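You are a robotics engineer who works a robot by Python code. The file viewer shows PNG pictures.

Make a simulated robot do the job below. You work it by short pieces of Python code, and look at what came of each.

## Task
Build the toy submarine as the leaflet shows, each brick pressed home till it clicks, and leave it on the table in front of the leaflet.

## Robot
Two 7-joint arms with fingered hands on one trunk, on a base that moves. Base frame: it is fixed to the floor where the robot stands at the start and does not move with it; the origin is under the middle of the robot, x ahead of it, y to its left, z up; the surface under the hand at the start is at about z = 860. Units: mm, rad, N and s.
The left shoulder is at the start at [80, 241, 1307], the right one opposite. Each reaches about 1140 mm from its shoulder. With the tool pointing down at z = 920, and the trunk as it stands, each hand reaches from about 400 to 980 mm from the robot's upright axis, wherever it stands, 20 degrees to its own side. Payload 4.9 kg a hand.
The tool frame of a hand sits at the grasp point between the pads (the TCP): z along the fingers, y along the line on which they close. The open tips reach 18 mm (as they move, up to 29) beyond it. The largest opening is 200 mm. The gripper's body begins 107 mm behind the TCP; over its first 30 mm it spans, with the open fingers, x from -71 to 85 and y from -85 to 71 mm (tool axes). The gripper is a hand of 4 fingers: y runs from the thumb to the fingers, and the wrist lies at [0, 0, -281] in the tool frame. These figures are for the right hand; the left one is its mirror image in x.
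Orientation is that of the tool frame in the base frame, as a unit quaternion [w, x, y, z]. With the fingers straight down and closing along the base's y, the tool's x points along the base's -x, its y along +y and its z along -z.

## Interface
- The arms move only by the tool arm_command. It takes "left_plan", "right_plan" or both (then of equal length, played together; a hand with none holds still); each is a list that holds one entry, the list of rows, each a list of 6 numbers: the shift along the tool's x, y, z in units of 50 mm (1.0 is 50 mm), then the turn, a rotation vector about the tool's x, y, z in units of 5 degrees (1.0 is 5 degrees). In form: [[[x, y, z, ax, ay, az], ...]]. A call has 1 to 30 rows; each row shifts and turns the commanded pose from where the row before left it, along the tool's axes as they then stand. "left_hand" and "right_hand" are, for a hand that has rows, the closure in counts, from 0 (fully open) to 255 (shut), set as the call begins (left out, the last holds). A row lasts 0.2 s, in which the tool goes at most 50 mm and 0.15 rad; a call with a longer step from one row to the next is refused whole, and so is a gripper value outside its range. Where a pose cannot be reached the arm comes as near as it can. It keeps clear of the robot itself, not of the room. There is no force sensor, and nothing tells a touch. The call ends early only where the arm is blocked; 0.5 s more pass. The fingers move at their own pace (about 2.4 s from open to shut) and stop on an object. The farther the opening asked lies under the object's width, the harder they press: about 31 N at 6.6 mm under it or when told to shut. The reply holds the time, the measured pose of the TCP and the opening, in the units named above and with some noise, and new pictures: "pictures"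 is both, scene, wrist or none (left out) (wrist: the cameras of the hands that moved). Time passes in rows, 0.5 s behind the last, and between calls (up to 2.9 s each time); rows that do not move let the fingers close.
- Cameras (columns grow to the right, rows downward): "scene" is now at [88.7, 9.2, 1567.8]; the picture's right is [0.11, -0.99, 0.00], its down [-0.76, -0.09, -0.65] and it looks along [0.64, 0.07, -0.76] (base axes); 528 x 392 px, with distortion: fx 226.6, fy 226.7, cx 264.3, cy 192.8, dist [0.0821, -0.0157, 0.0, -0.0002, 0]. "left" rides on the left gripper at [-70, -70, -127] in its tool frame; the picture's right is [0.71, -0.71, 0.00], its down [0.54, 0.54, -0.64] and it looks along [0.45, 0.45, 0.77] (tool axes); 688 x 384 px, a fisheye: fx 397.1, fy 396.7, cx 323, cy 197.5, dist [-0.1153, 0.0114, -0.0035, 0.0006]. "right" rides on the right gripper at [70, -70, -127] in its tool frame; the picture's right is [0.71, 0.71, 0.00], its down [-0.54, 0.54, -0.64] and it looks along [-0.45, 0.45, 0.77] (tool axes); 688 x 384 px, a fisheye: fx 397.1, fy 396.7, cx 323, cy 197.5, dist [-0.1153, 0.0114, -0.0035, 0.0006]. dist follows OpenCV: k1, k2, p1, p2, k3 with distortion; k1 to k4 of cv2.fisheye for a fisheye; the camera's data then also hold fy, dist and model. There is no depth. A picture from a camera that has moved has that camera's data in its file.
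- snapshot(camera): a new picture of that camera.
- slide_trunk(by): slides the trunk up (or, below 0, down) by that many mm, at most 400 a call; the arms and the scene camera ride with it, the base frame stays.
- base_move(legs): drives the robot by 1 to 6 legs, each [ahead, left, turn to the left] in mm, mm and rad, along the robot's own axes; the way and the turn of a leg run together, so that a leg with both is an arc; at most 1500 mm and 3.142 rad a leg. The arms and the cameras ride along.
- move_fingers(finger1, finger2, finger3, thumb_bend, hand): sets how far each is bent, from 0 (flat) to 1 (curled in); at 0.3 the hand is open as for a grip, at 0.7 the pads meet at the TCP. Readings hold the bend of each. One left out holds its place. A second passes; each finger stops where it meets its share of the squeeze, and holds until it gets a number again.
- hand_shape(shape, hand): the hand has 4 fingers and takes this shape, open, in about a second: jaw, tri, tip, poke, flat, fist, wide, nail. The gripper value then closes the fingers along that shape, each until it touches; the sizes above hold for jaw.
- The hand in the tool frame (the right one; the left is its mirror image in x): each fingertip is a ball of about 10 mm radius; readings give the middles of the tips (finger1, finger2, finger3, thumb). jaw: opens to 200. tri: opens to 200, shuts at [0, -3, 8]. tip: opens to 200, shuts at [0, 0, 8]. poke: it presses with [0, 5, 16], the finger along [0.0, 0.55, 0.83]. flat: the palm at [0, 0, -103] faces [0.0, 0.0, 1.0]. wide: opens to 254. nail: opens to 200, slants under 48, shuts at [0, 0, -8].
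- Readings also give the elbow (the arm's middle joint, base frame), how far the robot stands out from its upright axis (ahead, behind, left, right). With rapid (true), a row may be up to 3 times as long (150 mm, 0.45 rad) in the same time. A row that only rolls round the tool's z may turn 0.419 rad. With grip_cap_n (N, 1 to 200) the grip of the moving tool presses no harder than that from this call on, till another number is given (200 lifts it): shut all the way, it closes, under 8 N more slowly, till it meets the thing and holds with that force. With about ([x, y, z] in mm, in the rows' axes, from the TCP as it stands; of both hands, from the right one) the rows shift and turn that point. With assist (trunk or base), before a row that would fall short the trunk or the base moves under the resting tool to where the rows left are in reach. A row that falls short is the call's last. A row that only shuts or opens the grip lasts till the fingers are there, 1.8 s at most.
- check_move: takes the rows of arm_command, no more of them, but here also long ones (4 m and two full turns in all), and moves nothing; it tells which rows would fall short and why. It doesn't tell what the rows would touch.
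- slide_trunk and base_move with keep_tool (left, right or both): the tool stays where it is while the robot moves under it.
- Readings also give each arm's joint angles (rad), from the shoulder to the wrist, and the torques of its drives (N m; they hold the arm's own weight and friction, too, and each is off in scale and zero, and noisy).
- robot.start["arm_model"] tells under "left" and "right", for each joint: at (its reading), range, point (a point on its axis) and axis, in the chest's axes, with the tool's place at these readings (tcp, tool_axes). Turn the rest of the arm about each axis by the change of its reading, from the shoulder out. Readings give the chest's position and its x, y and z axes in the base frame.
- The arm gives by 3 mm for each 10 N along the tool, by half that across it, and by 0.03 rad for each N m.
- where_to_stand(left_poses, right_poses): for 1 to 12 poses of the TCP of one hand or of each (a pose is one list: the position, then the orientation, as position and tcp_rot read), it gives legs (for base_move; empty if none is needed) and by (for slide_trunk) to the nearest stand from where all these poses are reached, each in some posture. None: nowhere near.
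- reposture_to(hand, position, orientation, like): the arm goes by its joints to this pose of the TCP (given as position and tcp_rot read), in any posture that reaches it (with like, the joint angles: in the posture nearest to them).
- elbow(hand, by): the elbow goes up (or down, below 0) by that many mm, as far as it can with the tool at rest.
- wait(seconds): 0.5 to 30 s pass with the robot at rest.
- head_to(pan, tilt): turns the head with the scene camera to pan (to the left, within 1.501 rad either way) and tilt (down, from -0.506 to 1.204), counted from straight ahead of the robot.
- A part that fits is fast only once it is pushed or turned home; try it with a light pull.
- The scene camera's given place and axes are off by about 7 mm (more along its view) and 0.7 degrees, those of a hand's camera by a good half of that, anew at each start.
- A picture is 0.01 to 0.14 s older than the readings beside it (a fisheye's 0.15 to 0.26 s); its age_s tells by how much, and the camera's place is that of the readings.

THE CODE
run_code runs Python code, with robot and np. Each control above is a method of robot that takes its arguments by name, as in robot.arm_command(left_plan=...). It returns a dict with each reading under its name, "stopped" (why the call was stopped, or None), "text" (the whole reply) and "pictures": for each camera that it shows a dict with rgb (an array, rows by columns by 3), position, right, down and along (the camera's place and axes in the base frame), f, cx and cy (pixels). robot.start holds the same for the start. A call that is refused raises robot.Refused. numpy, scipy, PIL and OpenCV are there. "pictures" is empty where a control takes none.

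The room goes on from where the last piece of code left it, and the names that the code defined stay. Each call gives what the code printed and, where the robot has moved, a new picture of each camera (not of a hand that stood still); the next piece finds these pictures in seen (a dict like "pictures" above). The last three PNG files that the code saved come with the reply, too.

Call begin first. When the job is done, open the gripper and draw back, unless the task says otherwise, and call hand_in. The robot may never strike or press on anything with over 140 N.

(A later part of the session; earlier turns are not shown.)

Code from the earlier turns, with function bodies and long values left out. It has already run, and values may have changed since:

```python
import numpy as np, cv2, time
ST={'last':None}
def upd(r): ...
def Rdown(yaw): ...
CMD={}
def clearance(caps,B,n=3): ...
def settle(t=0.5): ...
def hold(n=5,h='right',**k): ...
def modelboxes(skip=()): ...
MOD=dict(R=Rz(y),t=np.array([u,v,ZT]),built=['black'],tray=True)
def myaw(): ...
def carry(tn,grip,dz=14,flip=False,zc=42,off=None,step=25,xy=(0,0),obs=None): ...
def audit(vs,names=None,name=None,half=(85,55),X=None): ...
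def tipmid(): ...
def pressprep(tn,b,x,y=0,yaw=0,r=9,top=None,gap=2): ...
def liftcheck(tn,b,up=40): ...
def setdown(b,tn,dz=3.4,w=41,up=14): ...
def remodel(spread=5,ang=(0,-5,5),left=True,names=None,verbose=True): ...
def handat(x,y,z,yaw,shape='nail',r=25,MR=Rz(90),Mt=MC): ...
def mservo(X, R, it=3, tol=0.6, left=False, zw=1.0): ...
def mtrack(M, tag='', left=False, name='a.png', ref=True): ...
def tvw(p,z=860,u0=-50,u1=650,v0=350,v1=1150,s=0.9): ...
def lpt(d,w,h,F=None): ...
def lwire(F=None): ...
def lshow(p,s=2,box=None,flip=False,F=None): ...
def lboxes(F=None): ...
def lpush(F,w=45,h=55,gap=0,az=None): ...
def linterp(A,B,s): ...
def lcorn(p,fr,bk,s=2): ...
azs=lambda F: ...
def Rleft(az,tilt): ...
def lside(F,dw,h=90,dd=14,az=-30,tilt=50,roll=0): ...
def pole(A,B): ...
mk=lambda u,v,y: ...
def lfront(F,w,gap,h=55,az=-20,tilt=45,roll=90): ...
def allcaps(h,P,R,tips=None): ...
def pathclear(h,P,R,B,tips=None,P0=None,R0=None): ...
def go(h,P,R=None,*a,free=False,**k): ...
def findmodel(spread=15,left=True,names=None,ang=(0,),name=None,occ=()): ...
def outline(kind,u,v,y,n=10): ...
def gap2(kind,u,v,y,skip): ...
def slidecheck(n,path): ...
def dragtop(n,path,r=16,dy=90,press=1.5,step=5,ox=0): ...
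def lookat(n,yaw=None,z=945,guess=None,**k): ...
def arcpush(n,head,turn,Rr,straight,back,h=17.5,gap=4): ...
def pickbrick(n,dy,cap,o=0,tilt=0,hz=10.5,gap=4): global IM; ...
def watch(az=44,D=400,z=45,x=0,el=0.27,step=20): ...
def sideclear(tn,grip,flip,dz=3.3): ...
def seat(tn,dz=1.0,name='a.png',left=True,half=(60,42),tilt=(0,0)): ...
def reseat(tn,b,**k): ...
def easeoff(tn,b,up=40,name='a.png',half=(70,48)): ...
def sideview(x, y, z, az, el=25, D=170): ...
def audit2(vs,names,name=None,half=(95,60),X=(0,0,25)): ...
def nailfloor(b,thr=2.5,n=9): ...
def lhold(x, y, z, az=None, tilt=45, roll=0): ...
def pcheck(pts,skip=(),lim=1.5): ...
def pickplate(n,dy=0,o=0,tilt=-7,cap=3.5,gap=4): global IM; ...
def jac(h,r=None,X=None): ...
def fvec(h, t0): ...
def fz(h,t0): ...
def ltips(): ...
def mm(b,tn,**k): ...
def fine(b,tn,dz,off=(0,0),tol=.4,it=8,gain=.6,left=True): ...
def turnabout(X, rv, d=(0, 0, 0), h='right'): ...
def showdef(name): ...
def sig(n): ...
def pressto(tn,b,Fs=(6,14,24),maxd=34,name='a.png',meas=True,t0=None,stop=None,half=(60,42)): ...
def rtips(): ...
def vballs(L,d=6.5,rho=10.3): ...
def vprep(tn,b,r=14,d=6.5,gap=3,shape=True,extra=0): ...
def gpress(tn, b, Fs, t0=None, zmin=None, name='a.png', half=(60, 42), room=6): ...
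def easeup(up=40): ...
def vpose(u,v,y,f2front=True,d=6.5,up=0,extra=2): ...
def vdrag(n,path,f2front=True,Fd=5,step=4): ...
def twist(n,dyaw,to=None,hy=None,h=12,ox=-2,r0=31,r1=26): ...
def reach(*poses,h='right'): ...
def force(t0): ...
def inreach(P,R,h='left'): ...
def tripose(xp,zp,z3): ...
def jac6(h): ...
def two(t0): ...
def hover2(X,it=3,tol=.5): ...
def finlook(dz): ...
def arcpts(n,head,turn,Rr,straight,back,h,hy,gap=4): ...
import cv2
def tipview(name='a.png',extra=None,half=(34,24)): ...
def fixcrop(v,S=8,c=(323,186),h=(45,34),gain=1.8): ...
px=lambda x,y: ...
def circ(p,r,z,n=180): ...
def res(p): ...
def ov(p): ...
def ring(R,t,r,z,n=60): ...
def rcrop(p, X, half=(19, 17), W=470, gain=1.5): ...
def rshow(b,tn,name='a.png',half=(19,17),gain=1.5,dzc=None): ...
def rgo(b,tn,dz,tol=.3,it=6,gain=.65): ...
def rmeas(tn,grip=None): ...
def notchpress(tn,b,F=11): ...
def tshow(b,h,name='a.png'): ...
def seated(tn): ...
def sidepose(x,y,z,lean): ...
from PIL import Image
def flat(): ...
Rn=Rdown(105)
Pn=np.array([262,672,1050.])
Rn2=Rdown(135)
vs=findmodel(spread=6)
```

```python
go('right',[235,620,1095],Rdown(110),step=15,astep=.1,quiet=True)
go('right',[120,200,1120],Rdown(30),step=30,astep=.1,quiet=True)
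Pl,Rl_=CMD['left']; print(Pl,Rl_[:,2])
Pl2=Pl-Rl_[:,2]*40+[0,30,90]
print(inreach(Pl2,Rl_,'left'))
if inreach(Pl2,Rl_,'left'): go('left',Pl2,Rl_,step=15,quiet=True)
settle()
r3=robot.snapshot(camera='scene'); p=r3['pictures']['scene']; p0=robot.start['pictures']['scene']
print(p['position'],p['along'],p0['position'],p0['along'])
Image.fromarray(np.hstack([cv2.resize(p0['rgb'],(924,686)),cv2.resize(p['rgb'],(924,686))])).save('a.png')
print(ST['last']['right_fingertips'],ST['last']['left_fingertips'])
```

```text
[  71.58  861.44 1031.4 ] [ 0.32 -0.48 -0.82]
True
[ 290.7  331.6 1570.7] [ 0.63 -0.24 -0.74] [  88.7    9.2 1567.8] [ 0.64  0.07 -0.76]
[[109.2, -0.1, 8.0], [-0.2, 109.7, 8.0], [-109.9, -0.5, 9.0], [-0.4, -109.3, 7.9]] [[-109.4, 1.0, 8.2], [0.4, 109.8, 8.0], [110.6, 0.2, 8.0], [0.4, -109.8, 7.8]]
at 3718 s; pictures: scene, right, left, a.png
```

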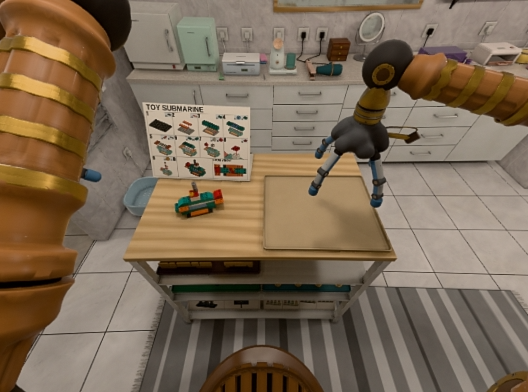

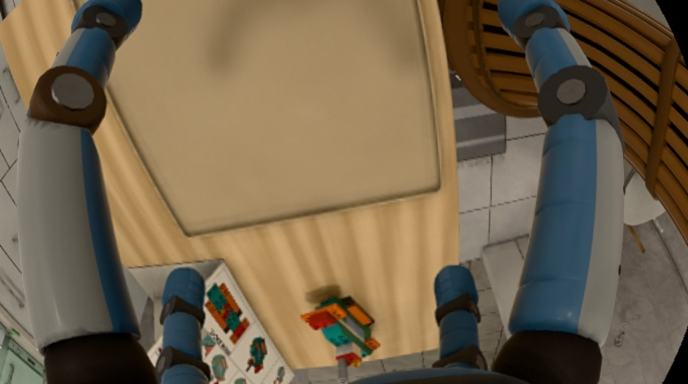

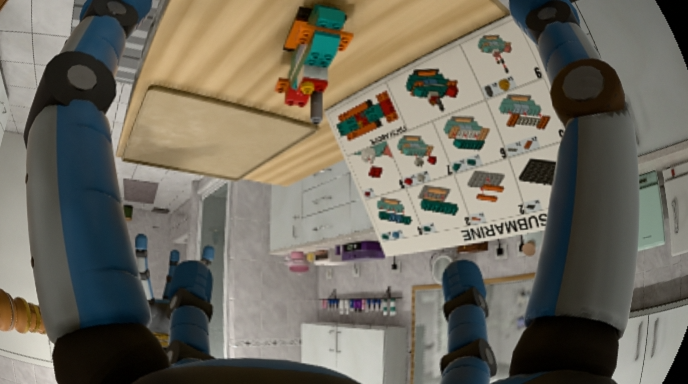

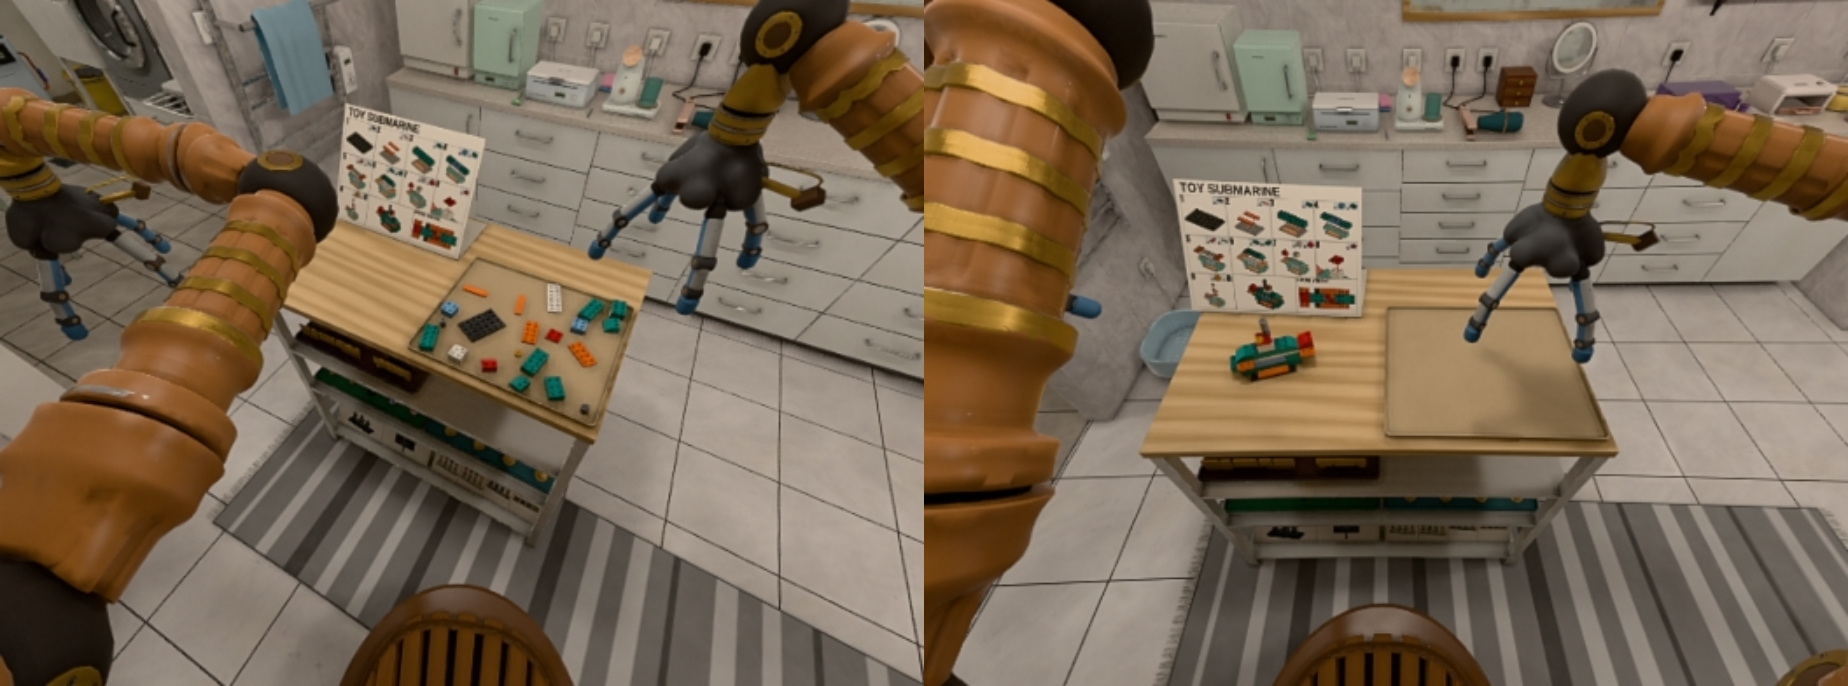

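```python
def gp(p,px,z=861.):
    K=np.array([[226.6,0,264.3],[0,226.7,192.8],[0,0,1]]); q=cv2.undistortPoints(np.array([[px]],float),K,np.array([0.0821,-0.0157,0,-0.0002,0]))[0,0]
    dd=q[0]*np.array(p['right'])+q[1]*np.array(p['down'])+np.array(p['along']); o=np.array(p['position']); return (o+dd*(z-o[2])/dd[2])[:2]
def top(p):
    xs=np.arange(1500,500,-1.5); ys=np.arange(800,-500,-1.5); X,Y=np.meshgrid(xs,ys,indexing='ij')
    Q=np.stack([X,Y,np.full_like(X,863.)],-1)-np.array(p['position']); c=np.stack([Q@np.array(p['right']),Q@np.array(p['down']),Q@np.array(p['along'])],-1)
    x=c[...,0]/c[...,2]; y=c[...,1]/c[...,2]; r2=x*x+y*y; k=1+.0821*r2-.0157*r2*r2
    return cv2.remap(p['rgb'],(226.6*x*k+264.3).astype('f4'),(226.7*y*k+192.8).astype('f4'),cv2.INTER_CUBIC)
A,B=top(p0),top(p)
Image.fromarray(np.vstack([np.hstack([A,B])])).save('a.png')
for nm,a,b_ in [('leaflet front right',(459,260),(438,317)),('table near right',(594,442),(694,453)),('tray near left',(409,351),(462,436)),('tray far left',(477,258),(462,308))]:
    u=gp(p0,(np.array(a)+.5)/1.75-.5); v=gp(p,(np.array(b_)+.5)/1.75-.5); print(nm,u,v,v-u)
```

```text
leaflet front right [965.32 118.39] [977.17 133.78] [11.85 15.39]
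table near right [ 455.65 -199.85] [ 462.77 -197.04] [7.11 2.81]
tray near left [630.98 192.54] [646.91 195.91] [15.92  3.37]
tray far left [979.77  69.26] [985.95  65.34] [ 6.18 -3.92]
at 3718 s; pictures: a.png
```

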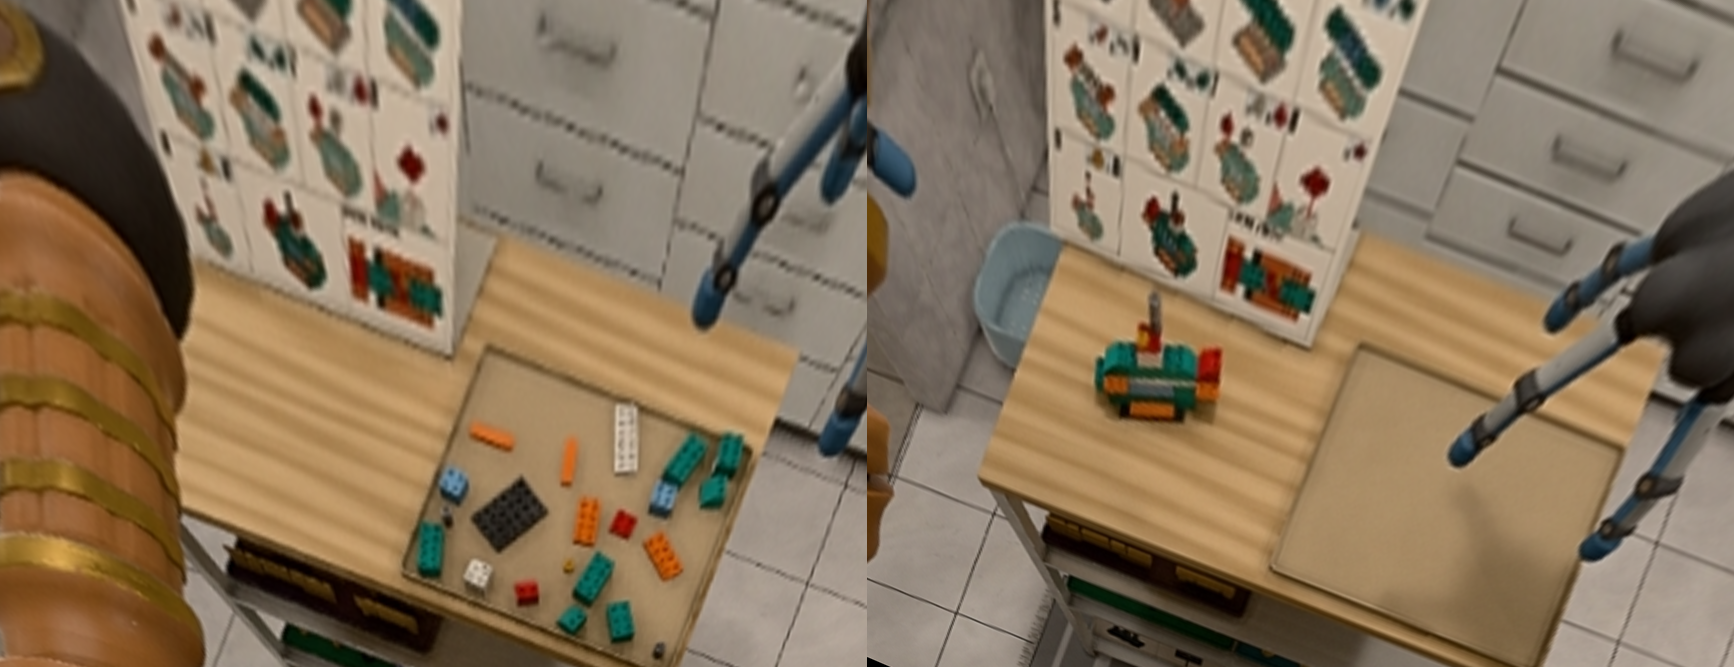

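Request:
hand_in()

```text
Handed in.
```

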